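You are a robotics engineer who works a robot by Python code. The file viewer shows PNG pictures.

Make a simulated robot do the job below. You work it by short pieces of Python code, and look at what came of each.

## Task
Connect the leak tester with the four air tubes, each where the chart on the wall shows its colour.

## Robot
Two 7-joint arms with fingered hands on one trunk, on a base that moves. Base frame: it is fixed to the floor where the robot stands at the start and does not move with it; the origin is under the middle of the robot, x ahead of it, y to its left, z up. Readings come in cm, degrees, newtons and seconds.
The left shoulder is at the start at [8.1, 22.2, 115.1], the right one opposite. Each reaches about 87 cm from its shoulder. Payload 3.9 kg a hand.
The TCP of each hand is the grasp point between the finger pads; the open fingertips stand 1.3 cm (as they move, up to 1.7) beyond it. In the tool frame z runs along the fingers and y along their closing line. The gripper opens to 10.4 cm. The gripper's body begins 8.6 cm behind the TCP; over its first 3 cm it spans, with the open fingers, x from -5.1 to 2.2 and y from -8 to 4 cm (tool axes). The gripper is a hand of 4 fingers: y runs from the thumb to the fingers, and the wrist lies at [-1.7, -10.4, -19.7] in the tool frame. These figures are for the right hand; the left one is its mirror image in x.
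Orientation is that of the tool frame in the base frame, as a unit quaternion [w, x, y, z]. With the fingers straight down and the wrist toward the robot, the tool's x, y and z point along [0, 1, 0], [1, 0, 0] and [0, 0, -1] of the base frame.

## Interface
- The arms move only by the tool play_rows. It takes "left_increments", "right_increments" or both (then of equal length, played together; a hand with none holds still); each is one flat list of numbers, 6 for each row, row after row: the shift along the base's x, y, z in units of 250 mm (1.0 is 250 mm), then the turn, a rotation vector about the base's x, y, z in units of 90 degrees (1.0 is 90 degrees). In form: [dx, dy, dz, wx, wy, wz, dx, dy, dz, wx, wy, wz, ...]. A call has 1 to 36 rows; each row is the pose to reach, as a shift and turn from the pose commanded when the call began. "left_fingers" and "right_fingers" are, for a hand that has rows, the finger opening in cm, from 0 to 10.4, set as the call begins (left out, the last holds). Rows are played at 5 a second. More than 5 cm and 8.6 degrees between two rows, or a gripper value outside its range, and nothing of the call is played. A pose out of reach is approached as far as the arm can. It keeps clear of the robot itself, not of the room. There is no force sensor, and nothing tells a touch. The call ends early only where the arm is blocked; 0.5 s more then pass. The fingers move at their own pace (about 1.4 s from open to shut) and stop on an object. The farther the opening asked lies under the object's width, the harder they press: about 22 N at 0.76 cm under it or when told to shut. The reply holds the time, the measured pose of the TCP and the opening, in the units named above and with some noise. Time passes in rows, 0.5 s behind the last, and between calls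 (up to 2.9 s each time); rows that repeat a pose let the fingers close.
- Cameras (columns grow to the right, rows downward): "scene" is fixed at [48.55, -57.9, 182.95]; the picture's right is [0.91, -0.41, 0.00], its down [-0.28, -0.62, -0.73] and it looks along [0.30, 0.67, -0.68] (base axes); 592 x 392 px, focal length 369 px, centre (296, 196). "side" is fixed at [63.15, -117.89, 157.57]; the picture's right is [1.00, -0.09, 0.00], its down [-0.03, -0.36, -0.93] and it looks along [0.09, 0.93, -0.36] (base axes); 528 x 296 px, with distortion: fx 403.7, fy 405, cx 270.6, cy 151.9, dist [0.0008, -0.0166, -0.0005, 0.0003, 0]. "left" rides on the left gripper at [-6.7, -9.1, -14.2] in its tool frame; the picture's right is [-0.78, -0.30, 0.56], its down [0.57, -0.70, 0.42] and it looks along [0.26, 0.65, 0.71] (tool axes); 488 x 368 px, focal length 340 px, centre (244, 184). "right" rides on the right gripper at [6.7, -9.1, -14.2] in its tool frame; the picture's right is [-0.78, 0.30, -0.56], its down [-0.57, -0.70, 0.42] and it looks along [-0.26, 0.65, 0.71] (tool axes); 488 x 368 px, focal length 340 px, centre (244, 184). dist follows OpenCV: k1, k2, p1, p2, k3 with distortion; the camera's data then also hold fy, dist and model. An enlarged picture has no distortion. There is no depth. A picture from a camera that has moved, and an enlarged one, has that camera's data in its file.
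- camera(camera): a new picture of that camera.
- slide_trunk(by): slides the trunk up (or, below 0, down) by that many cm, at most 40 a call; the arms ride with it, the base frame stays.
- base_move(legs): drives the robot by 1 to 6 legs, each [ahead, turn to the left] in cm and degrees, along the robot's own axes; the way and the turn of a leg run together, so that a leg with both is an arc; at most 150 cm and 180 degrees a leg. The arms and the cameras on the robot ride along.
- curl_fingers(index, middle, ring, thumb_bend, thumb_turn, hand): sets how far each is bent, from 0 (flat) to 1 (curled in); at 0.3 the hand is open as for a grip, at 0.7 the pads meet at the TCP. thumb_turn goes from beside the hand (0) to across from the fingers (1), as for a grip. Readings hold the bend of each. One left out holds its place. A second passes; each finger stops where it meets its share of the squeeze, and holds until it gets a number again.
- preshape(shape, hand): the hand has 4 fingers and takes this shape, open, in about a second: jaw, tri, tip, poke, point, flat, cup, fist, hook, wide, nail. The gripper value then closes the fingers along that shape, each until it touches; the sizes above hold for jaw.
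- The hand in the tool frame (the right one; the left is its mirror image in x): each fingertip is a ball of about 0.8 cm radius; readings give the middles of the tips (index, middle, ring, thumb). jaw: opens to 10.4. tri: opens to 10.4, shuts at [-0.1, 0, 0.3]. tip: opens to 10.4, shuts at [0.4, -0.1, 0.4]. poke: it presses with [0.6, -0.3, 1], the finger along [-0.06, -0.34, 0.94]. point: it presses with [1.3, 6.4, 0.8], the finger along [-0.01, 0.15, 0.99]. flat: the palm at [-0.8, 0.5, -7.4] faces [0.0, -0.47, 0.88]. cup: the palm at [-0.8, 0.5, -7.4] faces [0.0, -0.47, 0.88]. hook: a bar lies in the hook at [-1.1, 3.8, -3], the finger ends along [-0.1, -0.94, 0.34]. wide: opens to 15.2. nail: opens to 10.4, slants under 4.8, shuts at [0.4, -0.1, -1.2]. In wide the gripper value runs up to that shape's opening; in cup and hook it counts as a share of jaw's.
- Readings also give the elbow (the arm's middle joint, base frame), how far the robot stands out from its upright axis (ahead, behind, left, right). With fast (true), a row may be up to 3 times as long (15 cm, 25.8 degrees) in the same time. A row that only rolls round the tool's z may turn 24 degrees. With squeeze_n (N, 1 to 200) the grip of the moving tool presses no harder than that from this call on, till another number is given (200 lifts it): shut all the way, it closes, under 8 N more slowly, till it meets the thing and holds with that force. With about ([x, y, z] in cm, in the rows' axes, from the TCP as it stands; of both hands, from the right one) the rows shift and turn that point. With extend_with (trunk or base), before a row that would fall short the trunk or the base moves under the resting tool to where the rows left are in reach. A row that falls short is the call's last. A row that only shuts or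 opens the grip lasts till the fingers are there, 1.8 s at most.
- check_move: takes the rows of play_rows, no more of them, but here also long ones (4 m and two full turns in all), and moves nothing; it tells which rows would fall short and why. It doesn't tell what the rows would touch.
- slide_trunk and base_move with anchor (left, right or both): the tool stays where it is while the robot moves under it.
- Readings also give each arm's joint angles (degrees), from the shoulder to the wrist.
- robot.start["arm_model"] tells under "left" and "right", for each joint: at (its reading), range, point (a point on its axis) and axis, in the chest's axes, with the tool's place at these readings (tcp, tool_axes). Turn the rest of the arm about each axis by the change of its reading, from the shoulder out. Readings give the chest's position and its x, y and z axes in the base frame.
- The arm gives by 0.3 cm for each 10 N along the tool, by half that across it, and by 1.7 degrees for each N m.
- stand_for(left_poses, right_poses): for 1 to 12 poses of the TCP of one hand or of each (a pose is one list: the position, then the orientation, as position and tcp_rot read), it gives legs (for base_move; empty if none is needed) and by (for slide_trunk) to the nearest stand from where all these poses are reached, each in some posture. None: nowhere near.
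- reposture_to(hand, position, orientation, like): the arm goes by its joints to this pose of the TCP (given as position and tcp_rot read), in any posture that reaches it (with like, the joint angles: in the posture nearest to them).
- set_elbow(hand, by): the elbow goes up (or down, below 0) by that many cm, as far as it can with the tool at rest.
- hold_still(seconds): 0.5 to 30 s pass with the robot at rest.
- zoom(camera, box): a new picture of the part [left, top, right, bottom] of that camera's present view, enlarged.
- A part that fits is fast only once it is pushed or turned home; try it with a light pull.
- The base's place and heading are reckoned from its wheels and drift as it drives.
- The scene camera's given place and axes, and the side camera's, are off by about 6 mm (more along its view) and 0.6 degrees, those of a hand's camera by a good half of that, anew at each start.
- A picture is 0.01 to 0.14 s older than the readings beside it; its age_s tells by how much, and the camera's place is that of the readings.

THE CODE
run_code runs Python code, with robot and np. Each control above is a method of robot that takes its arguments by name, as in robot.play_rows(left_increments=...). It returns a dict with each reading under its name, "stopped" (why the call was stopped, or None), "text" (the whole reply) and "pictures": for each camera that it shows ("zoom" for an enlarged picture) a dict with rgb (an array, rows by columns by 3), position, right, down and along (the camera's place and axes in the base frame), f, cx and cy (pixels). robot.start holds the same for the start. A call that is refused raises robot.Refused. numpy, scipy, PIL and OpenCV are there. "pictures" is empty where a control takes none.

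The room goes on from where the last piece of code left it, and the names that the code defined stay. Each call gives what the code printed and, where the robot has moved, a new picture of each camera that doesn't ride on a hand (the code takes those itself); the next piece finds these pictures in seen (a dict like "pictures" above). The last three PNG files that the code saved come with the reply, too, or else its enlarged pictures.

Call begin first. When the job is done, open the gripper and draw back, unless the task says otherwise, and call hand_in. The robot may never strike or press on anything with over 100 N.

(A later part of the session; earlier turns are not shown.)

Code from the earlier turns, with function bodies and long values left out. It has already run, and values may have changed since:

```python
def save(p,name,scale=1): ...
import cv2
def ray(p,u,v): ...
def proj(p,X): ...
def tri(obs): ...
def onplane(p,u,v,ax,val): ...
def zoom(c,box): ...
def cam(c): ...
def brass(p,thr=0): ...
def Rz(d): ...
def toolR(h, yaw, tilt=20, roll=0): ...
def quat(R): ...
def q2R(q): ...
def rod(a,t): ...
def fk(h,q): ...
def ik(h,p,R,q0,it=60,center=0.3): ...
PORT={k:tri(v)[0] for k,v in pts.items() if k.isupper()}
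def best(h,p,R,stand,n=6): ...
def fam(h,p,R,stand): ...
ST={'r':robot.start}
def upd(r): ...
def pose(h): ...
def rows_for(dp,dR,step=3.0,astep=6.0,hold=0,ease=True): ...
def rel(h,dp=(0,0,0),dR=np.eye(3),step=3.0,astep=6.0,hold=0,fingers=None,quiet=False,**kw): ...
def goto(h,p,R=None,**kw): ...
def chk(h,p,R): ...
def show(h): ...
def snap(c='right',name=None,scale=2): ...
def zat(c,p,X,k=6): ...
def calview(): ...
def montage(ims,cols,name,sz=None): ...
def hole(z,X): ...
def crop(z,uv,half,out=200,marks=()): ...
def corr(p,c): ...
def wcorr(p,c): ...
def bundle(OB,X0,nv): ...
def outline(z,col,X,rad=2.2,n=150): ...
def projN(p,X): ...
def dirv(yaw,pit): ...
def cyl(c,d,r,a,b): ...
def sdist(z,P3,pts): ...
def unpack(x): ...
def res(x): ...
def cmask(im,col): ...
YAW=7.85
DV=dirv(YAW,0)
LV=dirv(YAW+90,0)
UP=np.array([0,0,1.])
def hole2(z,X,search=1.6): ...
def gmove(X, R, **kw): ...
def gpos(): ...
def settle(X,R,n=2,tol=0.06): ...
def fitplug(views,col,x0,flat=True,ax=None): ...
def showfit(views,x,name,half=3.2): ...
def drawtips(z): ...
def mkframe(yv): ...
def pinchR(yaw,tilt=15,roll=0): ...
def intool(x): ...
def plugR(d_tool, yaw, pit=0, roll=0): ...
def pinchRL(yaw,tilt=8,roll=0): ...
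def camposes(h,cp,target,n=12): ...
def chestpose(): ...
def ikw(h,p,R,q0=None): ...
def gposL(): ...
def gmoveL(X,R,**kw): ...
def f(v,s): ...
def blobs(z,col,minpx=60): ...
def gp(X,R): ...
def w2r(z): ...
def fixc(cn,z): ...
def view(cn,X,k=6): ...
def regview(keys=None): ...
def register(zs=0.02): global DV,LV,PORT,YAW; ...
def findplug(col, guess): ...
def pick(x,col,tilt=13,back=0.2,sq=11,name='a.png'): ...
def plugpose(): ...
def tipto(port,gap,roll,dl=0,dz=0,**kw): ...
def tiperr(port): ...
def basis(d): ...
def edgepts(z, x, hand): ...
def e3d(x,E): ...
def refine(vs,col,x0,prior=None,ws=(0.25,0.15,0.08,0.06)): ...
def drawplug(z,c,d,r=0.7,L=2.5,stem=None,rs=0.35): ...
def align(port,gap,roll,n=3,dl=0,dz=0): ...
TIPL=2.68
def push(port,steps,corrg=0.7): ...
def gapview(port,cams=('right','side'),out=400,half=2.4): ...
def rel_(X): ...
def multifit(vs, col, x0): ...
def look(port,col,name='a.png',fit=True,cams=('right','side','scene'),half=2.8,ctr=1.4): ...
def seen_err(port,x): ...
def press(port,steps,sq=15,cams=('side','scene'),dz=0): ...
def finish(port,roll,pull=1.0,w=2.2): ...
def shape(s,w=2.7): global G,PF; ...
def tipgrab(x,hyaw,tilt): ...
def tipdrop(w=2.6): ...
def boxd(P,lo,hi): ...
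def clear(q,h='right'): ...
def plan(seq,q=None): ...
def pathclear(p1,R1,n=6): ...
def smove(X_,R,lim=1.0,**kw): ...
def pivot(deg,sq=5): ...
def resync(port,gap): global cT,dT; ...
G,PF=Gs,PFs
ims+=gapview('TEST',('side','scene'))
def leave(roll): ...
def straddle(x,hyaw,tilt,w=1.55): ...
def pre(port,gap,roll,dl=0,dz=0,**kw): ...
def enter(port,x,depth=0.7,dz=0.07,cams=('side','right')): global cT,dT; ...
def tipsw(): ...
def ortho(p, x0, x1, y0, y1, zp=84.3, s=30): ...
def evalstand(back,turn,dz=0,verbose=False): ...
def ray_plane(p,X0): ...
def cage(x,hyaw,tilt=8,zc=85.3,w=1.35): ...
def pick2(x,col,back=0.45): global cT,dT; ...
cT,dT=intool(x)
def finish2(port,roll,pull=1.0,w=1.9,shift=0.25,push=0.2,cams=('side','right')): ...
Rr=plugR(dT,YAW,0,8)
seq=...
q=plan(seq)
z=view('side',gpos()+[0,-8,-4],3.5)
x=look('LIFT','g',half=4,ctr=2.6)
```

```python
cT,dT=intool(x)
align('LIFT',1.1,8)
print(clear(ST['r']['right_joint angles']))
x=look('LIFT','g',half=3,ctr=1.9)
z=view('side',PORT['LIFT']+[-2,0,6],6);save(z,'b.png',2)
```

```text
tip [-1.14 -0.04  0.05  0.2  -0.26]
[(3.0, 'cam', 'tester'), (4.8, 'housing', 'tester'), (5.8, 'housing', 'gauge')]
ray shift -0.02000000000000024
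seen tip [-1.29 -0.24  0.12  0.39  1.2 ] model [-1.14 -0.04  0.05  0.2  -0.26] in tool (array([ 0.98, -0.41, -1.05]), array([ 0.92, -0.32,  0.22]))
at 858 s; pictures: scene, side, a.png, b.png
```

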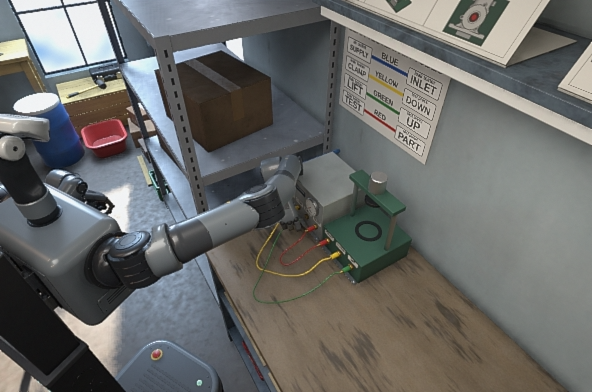

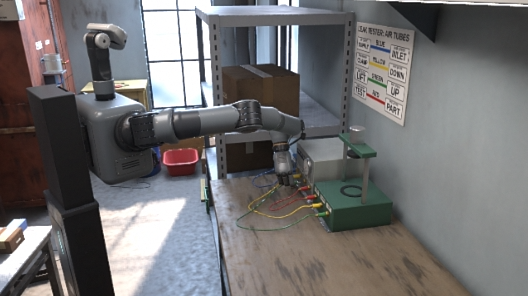

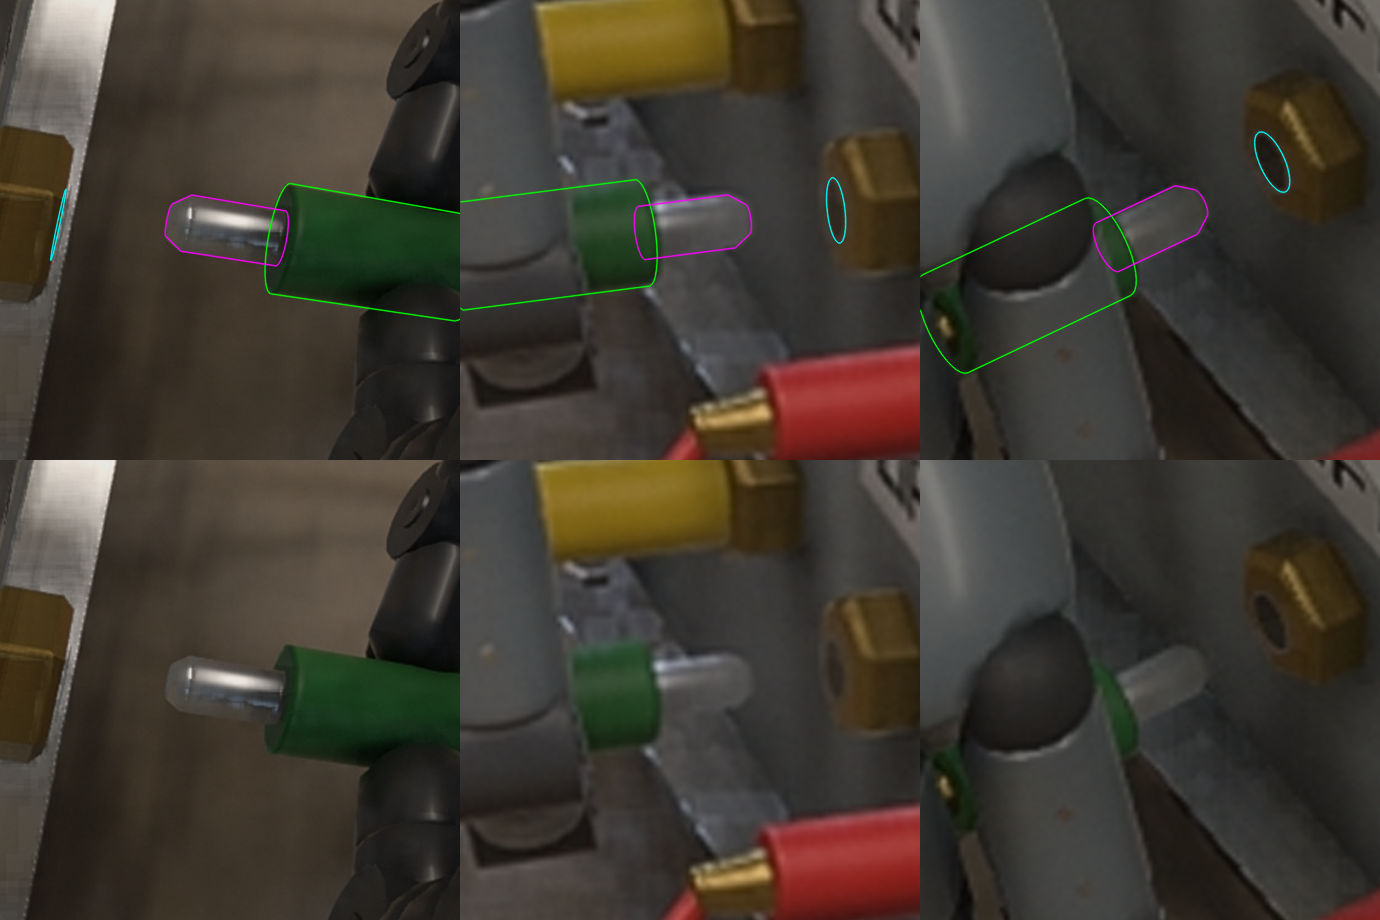

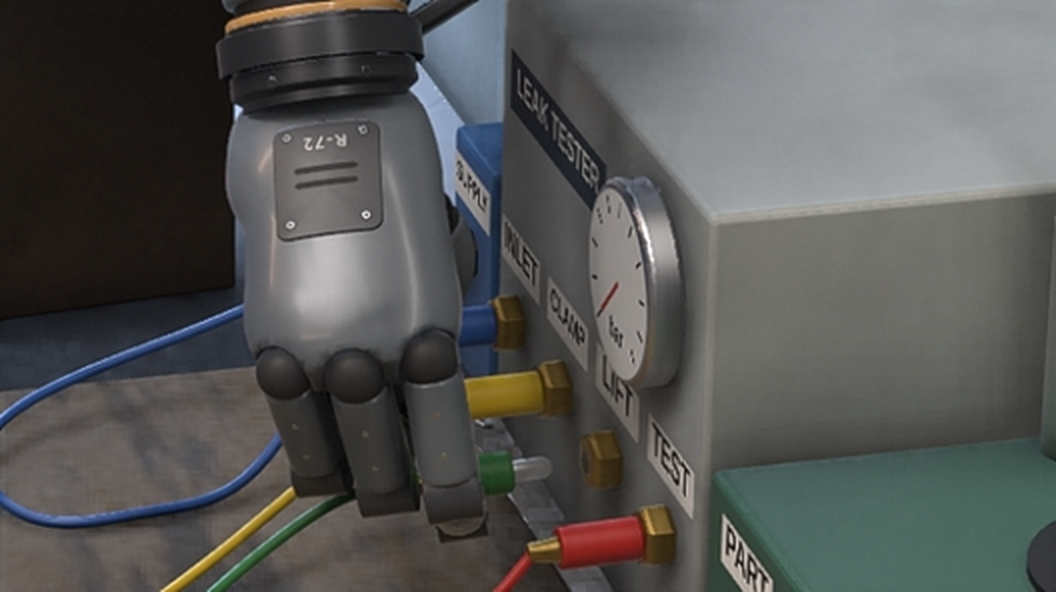

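```python
e=seen_err('LIFT',x);rel('right',-e[1]*LV*0.85+(0.03-e[2])*UP+0.3*DV,step=0.3,hold=1,quiet=True)
x=look('LIFT','g',half=3,ctr=1.9,name='b.png')
e=seen_err('LIFT',x);print(e)
if abs(e[1])<0.15 and abs(e[2])<0.2: enter('LIFT',x,depth=0.85,dz=0.04,cams=('side','scene'))
print(clear(ST['r']['right_joint angles']))
```

```text
ray shift -0.02000000000000024
seen tip [-1.03  0.03 -0.02  0.36  0.43] model [-0.88  0.07 -0.09  0.2  -0.26] in tool (array([ 0.93, -0.56, -1.06]), array([ 0.92, -0.32,  0.23]))
[-1.03  0.03 -0.02]
[-0.39  0.08  0.15  0.36  0.43]
[0.73 0.13 0.1  0.36 0.43] [0.78, 0.87, -1.09] [-0.07, -1.4, -1.33]
[(2.9, 'housing', 'tester'), (3.0, 'cam', 'tester'), (4.5, 'housing', 'gauge')]
at 861 s; pictures: scene, side, b.png, a.png
```

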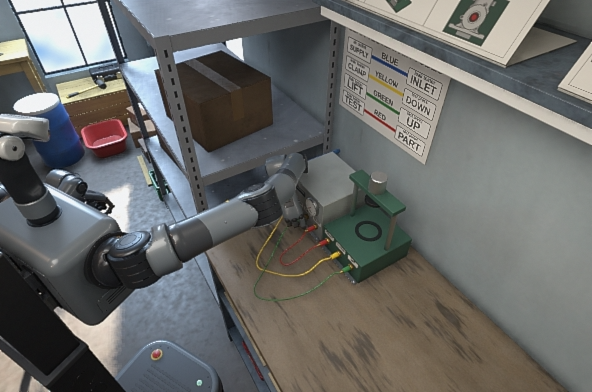

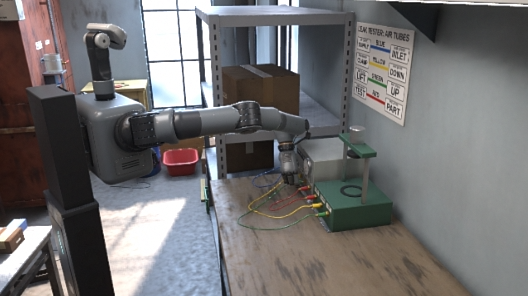

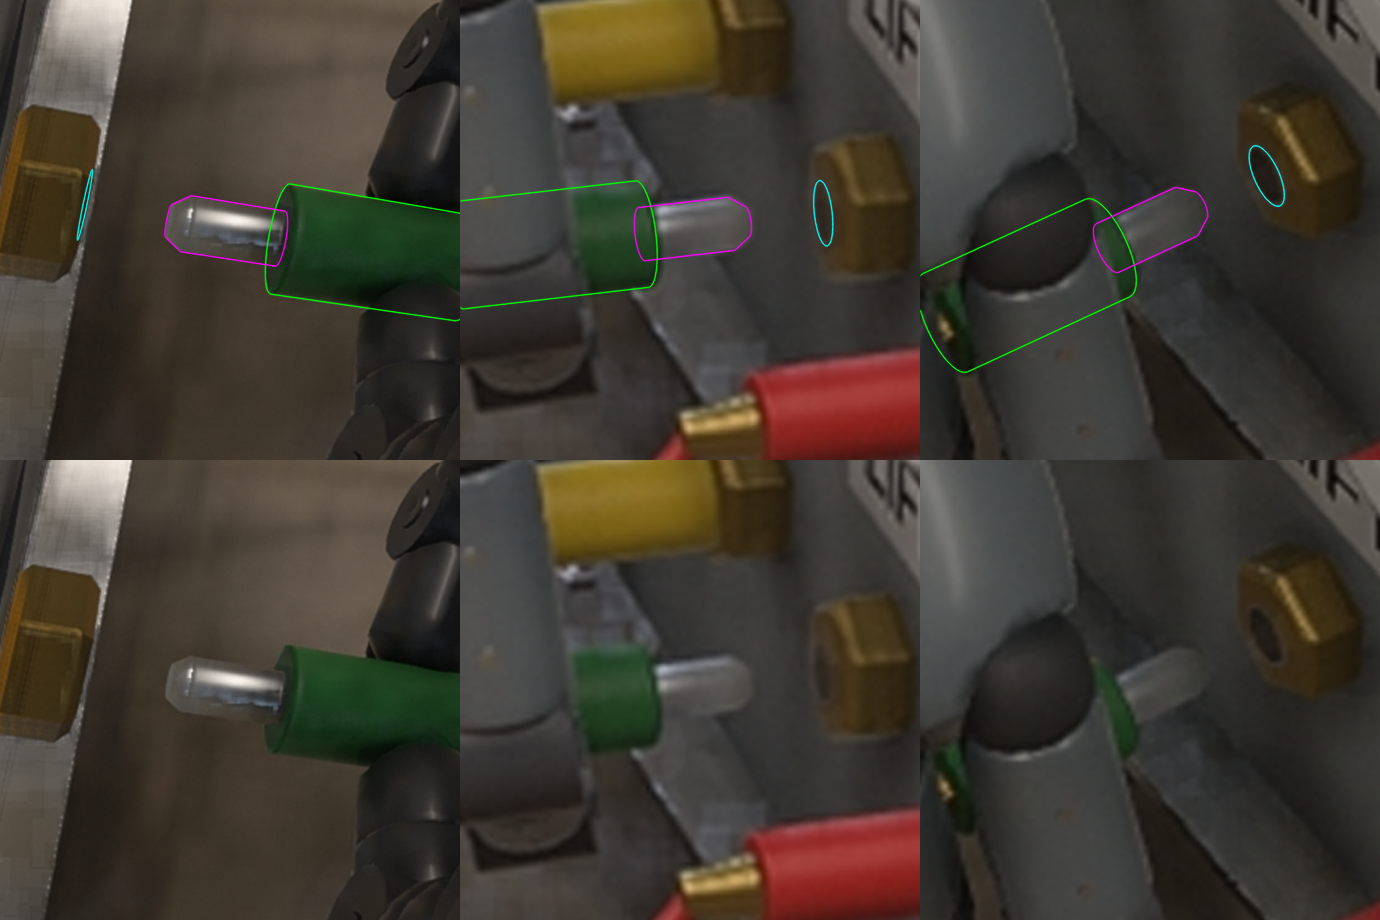

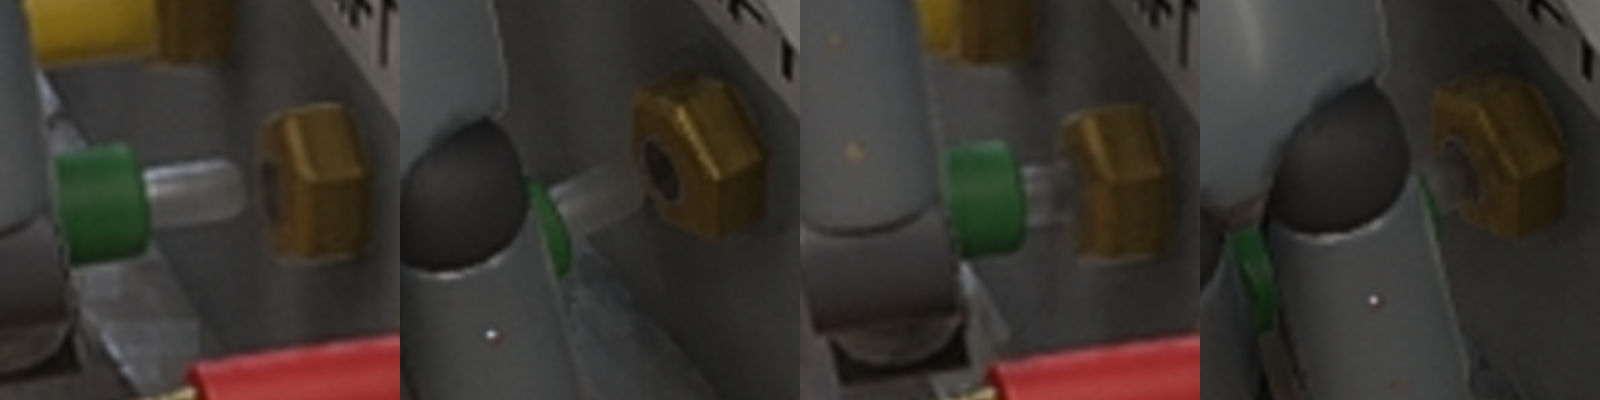

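```python
press('LIFT',[0.6,0.4,0.3],sq=16,cams=('side','scene'),dz=0)
print(clear(ST['r']['right_joint angles']))
z=view('side',PORT['LIFT']+[-2,0,6],6);save(z,'b.png',2)
```

```text
push 0.6 [1.02 0.08 0.18 0.25 0.42] 0.57 [0.78, 0.87, -1.09] [-0.1, -1.31, -1.45]
push 0.4 [1.34 0.12 0.04 0.25 0.42] 0.57 [0.78, 0.87, -1.09] [-0.19, -1.37, -1.41]
push 0.3 [1.38 0.03 0.18 0.37 0.32] 0.55 [0.78, 0.87, -1.09] [-0.18, -1.19, -1.5]
[(2.4, 'housing', 'tester'), (2.9, 'cam', 'tester'), (4.3, 'housing', 'gauge')]
at 864 s; pictures: scene, side, a.png, b.png
```

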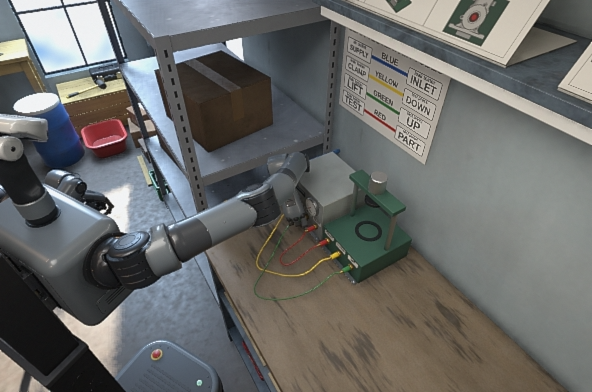

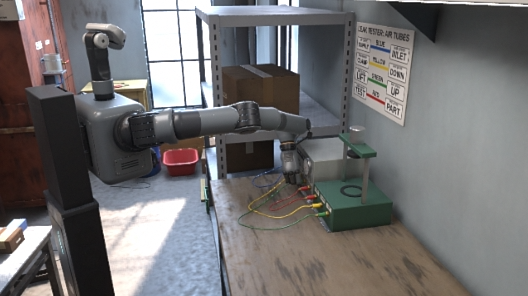

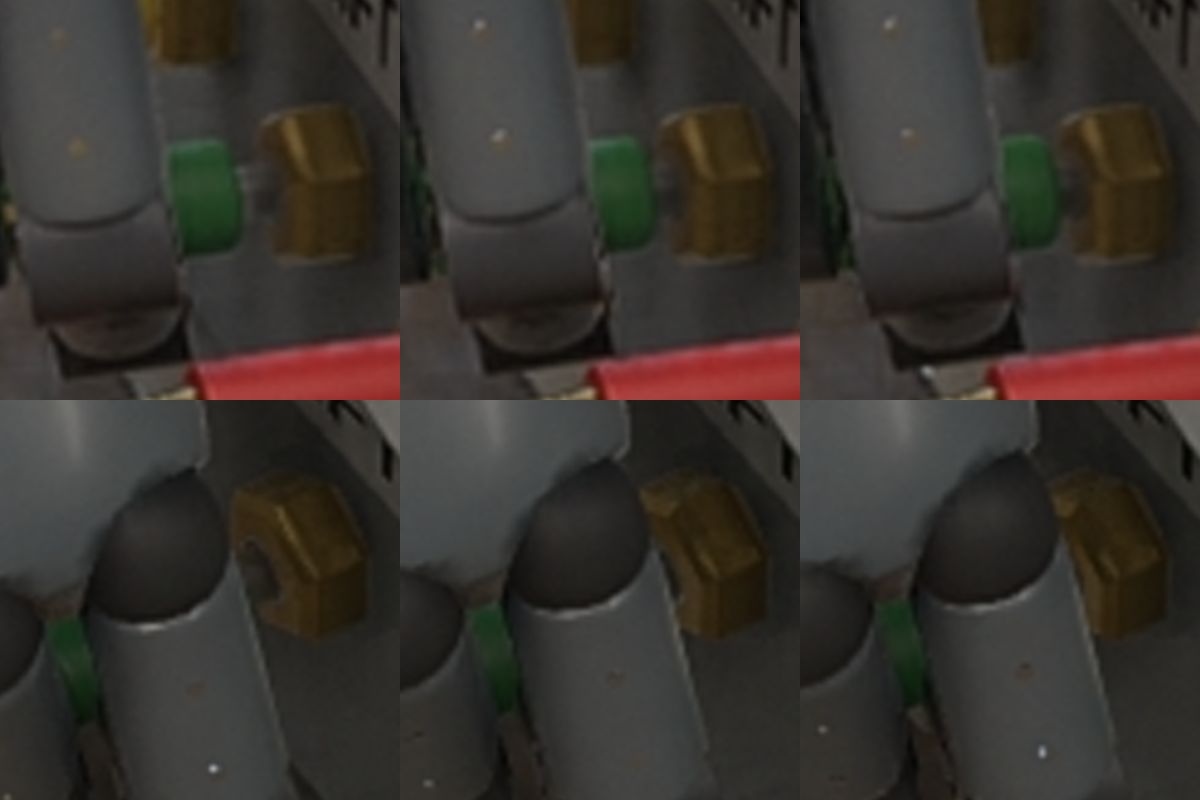

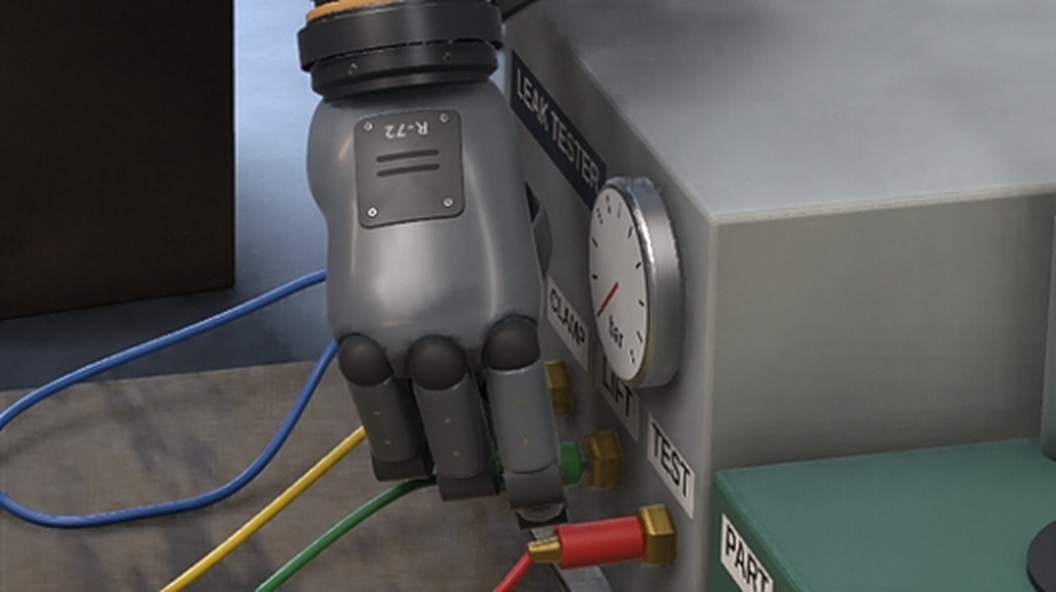

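```python
press('LIFT',[0.25,0.2],sq=17,cams=('side','scene'),dz=0)
print(clear(ST['r']['right_joint angles']))
```

```text
push 0.25 [1.86 0.18 0.09 0.25 0.42] 0.52 [0.78, 0.87, -1.15] [-0.14, -1.34, -1.34]
push 0.2 [1.92 0.23 0.07 0.25 0.42] 0.56 [0.78, 0.87, -1.15] [-0.23, -1.24, -1.44]
[(1.9, 'housing', 'tester'), (2.9, 'cam', 'tester'), (4.0, 'housing', 'gauge')]
at 866 s; pictures: scene, side, a.png
```

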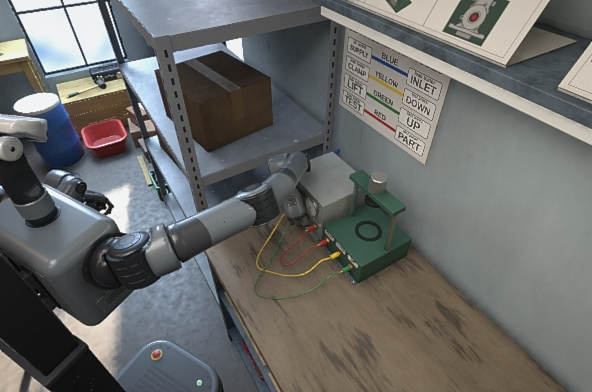

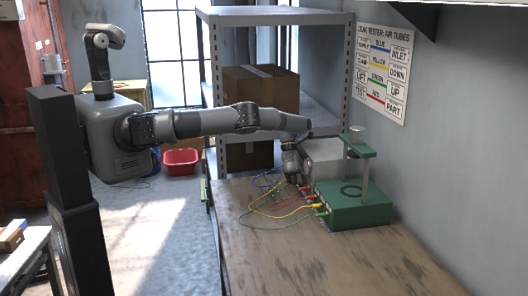

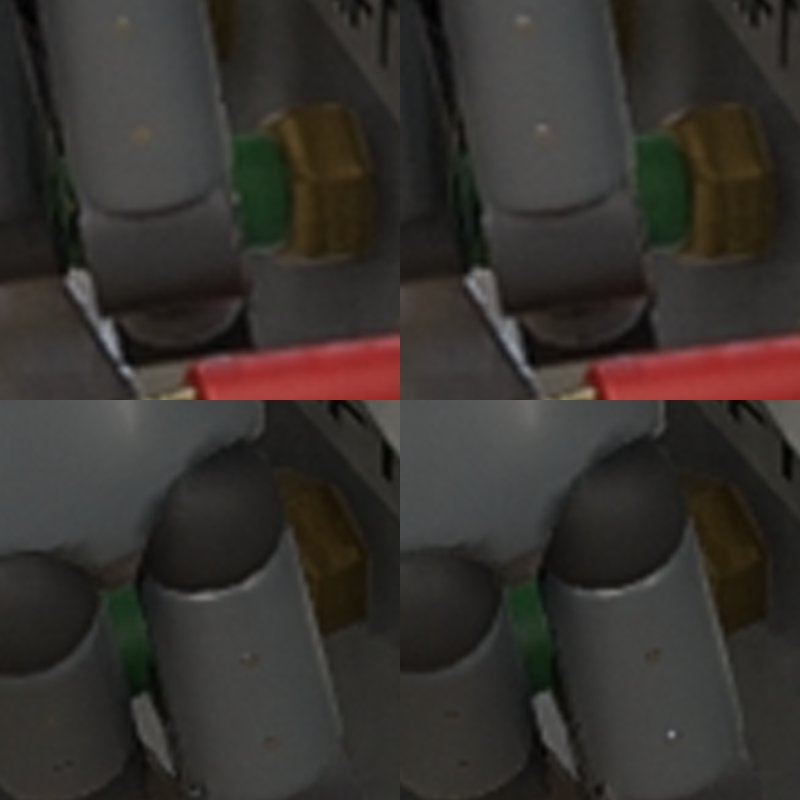

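```python
finish2('LIFT',8,pull=1.15,w=1.9,shift=0,push=0,cams=('side','scene'))
print(gpos(),clear(ST['r']['right_joint angles']))
z=view('side',PORT['TEST']-6*DV,3.5);save(z,'b.png',2)
```

```text
pulled [1.58 0.19 0.21 0.48 0.57]
2.07 [0.89, 1.71, -1.15] [0.14, -1.87, -1.26]
[79.6  21.1  94.58] [(9.1, 'cam', 'tester'), (10.2, 'cam', 'gauge'), (10.9, 'housing', 'tester')]
at 874 s; pictures: scene, side, a.png, b.png
```

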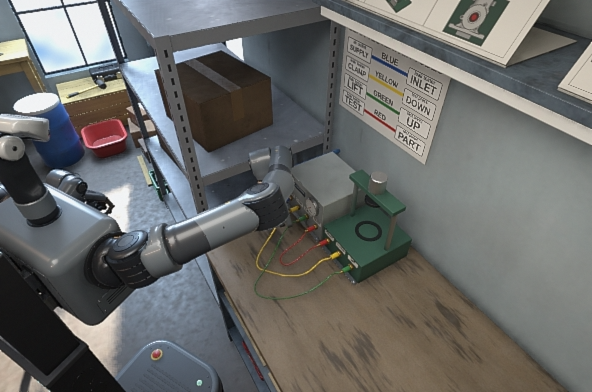

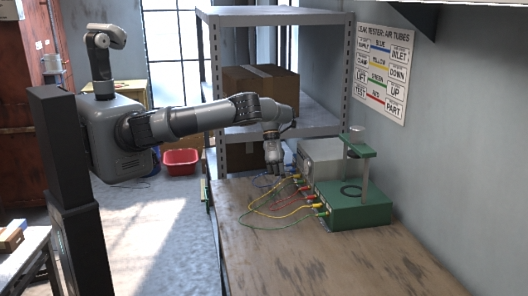

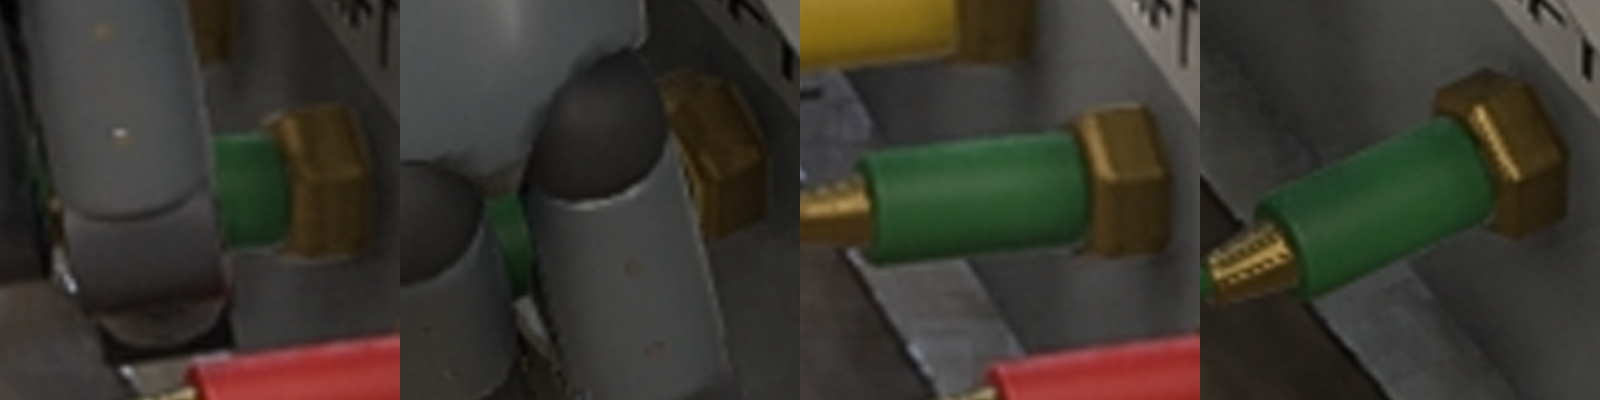

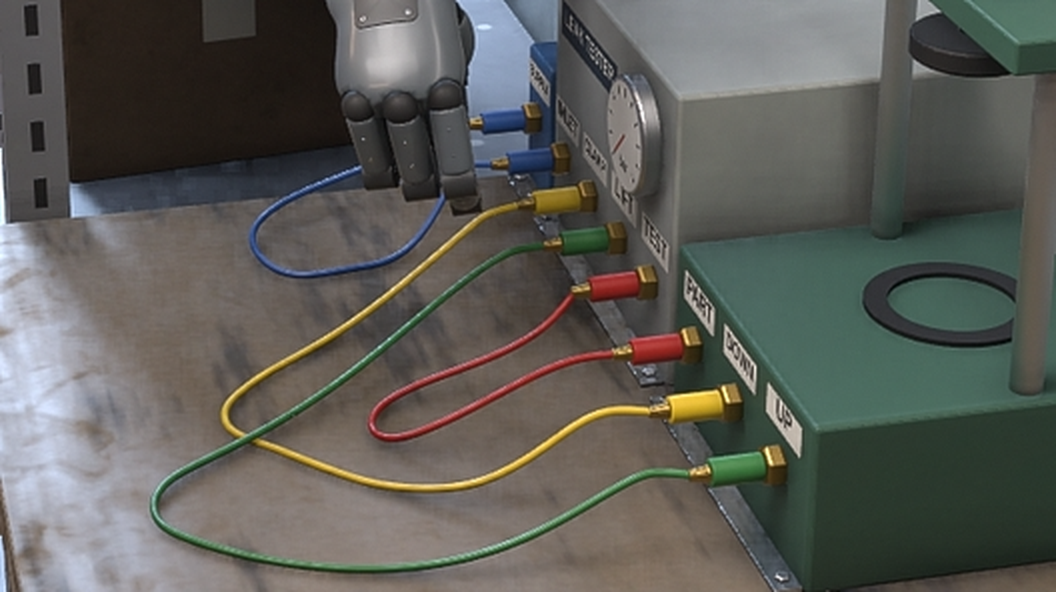

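```python
seq=[([75,14,102],pinchR(-5,13)),([68,-4,108],pinchR(-25,15)),([62,-14,110],pinchR(-45,20))]
plan(seq)
for X_,R_ in seq[:2]: smove(X_,R_,step=2)
rel('right',fingers=8,hold=4,squeeze_n=20,quiet=True)
upd(robot.hold_still(seconds=3))
ims=[]
for k in PORT:
    im=gapview(k,('side',),out=300)[0].copy();cv2.putText(im,k,(4,20),0,0.7,(255,255,255),2);ims.append(im)
montage(ims,4,'a.png')
z=robot.zoom(camera='scene',box=[325,20,465,170])['pictures']['zoom'];save(z,'b.png',2)
z=view('side',PORT['TEST']-6*DV,3.5);save(z,'c.png',2)
```

```text
[ 75  14 102] err 0.0 margin 8 [ 106.   73. -113.   94.  -78.  106.    4.] [(14.5, 'housing', 'post'), (15.6, 'cap', 'post'), (15.8, 'cam', 'presstop')]
[ 68  -4 108] err 3.6 margin 0 [ 57. 114. -56. 117. -78. 115.  11.] [(21.8, 'cam', 'presstop'), (21.8, 'cap', 'presstop'), (21.8, 'fore', 'presstop')]
[ 62 -14 110] err 0.0 margin 1 [ 45. 146. -58. 125. -67. 107.  10.] [(28.4, 'fore', 'presstop'), (28.5, 'cap', 'presstop'), (29.8, 'cam', 'presstop')]
at [ 74.91  13.8  102.15] path (10.4, 'cam', 'tester') 8 now (14.8, 'housing', 'post') [98.9, 75.2, -103.6, 94.4, -81.9, 109.5, 4.6]
Traceback (most recent call last):
  File "code155", line 3, in <module>
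    for X_,R_ in seq[:2]: smove(X_,R_,step=2)
                          ~~~~~^^^^^^^^^^^^^^
  File "code83", line 9, in smove
    if w[0]<lim or e>0.6: raise RuntimeError(f'path not clear {w} err {e} margin {m}')
                          ^^^^^^^^^^^^^^^^^^^^^^^^^^^^^^^^^^^^^^^^^^^^^^^^^^^^^^^^^^^^
RuntimeError: path not clear (15.6, 'cam', 'presstop') err 4.2 margin 0
at 876 s; pictures: scene, side
```

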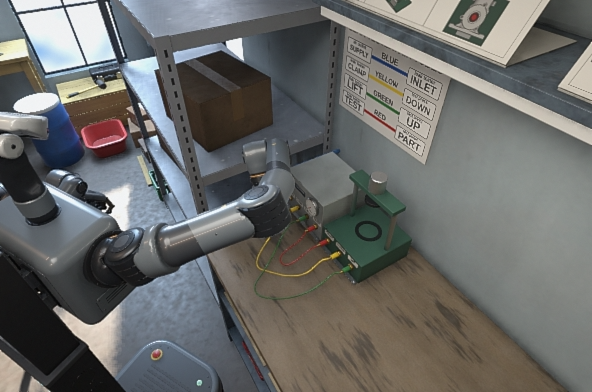

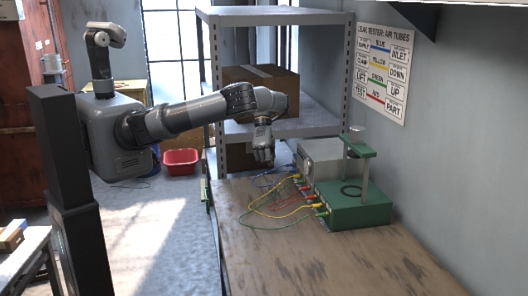

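```python
rel('right',fingers=8,hold=4,squeeze_n=20,quiet=True)
ims=[]
for k in PORT:
    im=gapview(k,('side',),out=300)[0].copy();cv2.putText(im,k,(4,20),0,0.7,(255,255,255),2);ims.append(im)
r=upd(robot.base_move(legs=[[-15,0]]));print(r['stopped'],r['robot x, y, heading'],r['right_position'],r['left_position'])
upd(robot.hold_still(seconds=3))
ims=[]
for k in PORT:
    im=gapview(k,('side',),out=300)[0].copy();cv2.putText(im,k,(4,20),0,0.7,(255,255,255),2);ims.append(im)
montage(ims,4,'a.png')
z=robot.zoom(camera='scene',box=[325,20,465,170])['pictures']['zoom'];save(z,'b.png',2)
z=robot.zoom(camera='scene',box=[230,165,400,310])['pictures']['zoom'];save(z,'c.png',2)
```

```text
None [4.92, 2.77, 37.0] [63.03, 5.07, 100.66] [6.67, 53.74, 79.75]
at 882 s; pictures: scene, side, a.png, b.png, c.png
```

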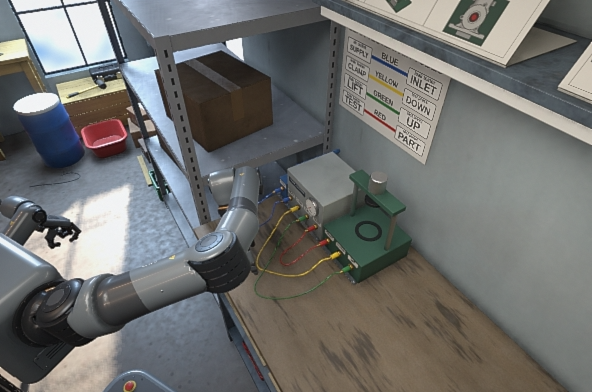

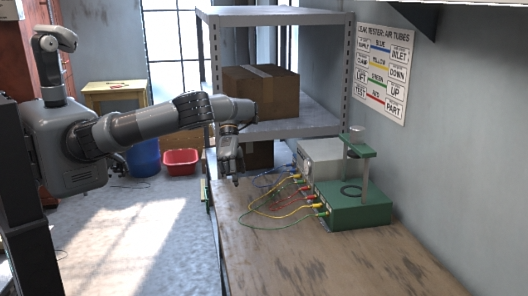

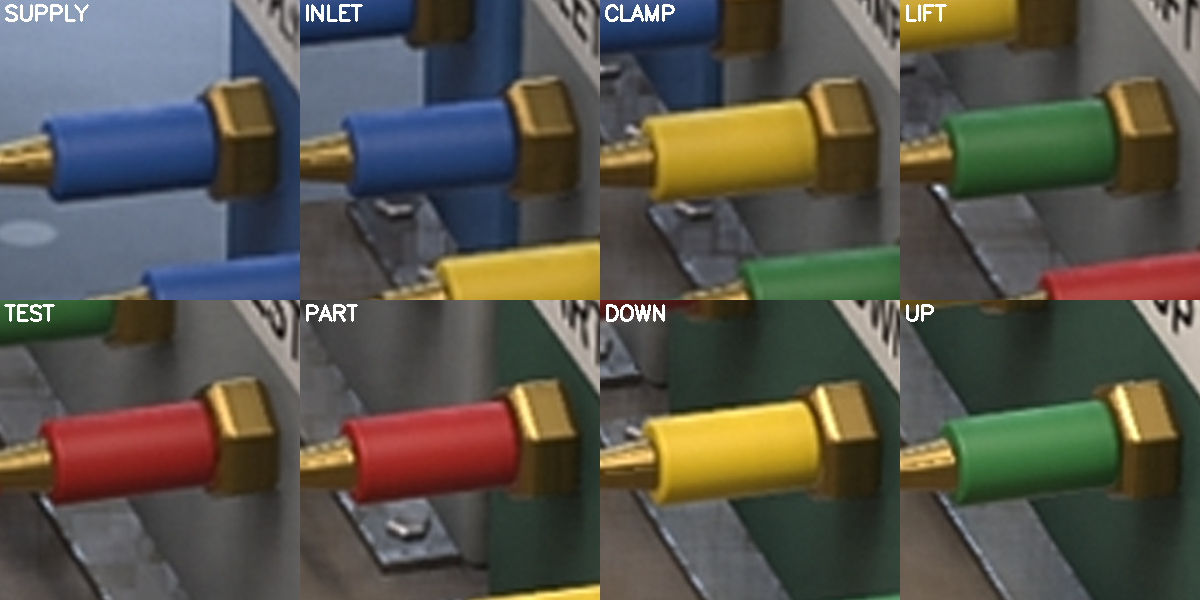

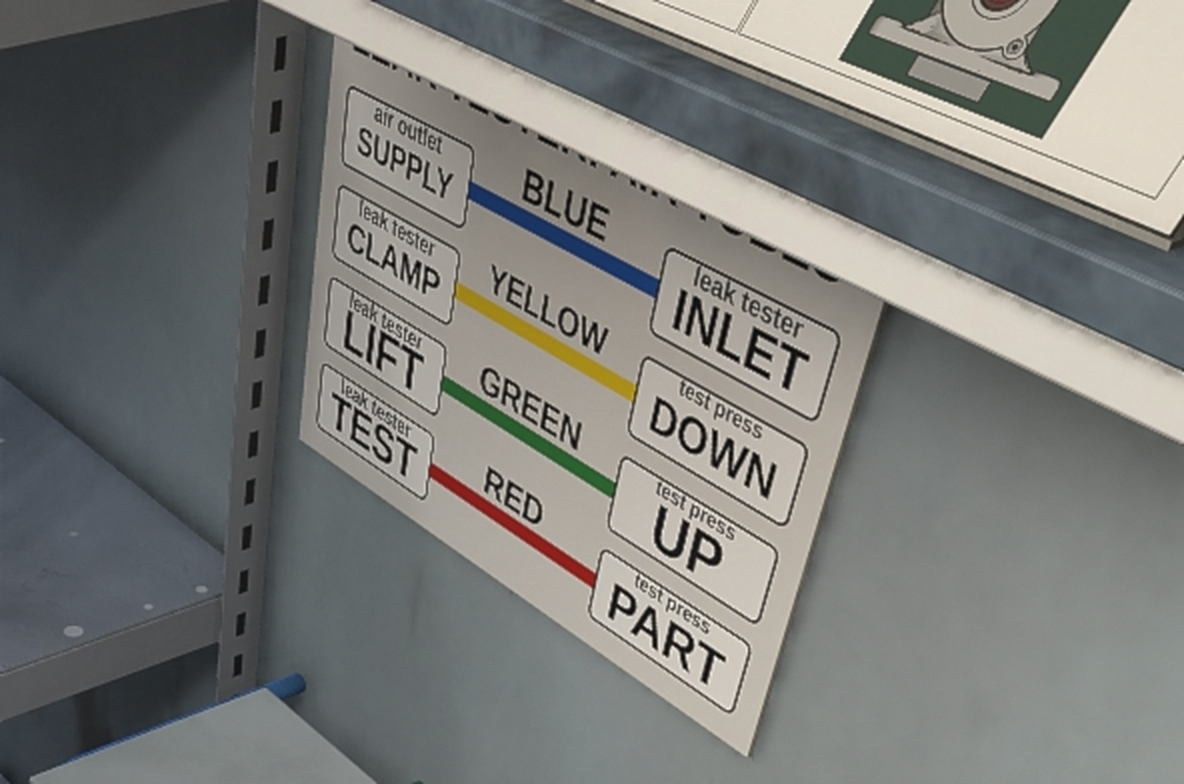

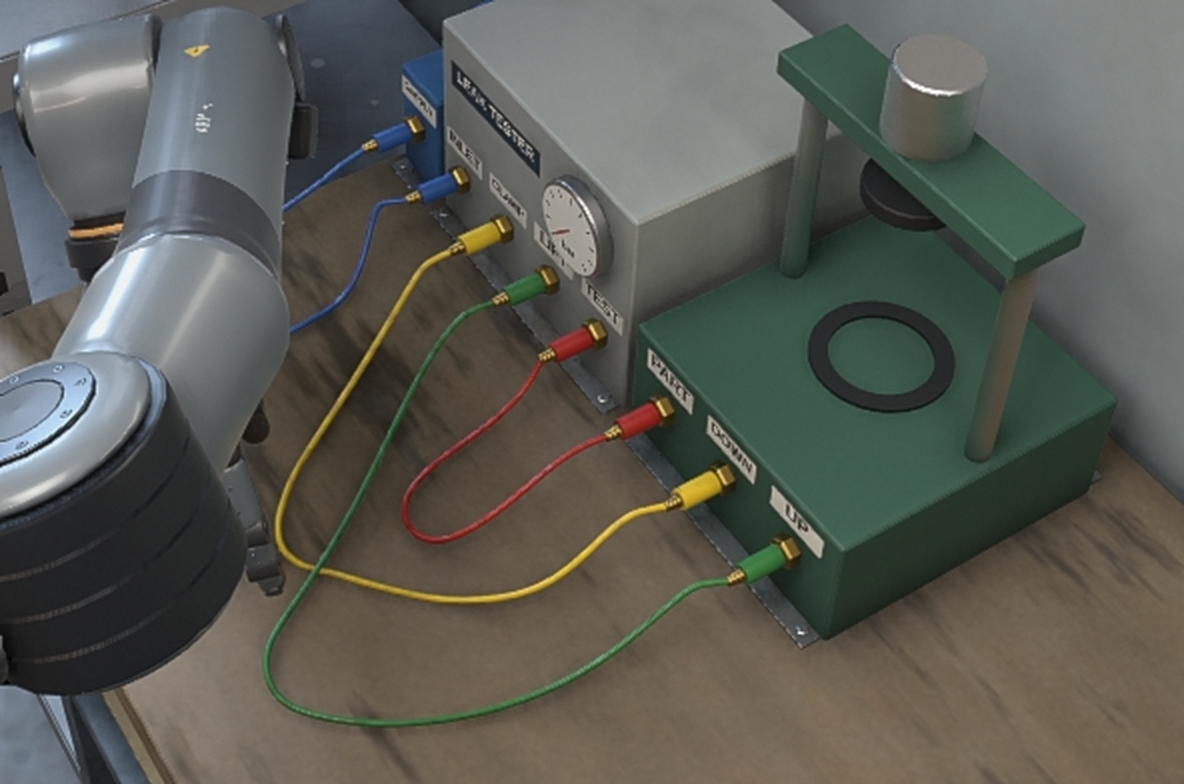

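```python
r=upd(robot.slide_trunk(by=10));print(r['stopped'],r['right_position'],r['right_gripper_width'],r['left_position'],r['left_gripper_width'])
z=view('side',PORT['TEST']-6*DV,3.0);save(z,'a.png',2)
```

```text
None [62.93, 5.05, 110.63] 7.91 [6.5, 53.75, 89.87] 2.61
at 884 s; pictures: scene, side, a.png
```

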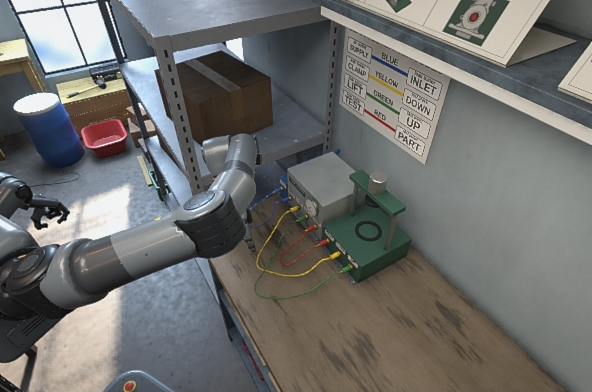

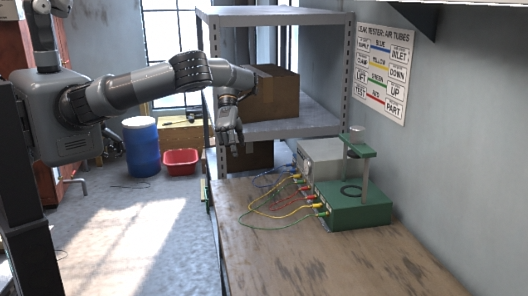

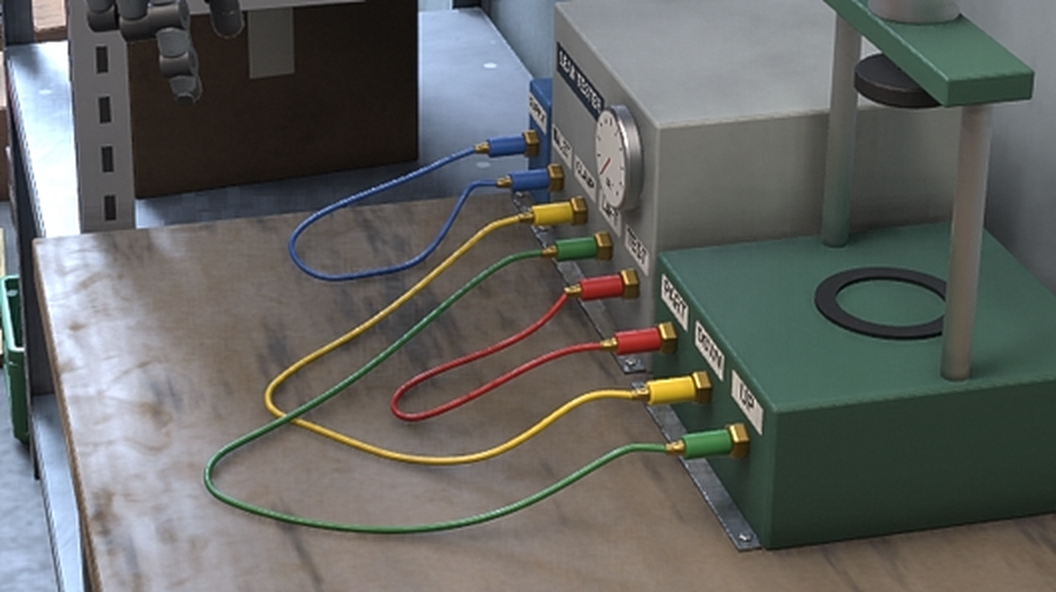

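Request:
hand_in()

```text
Handed in.
```

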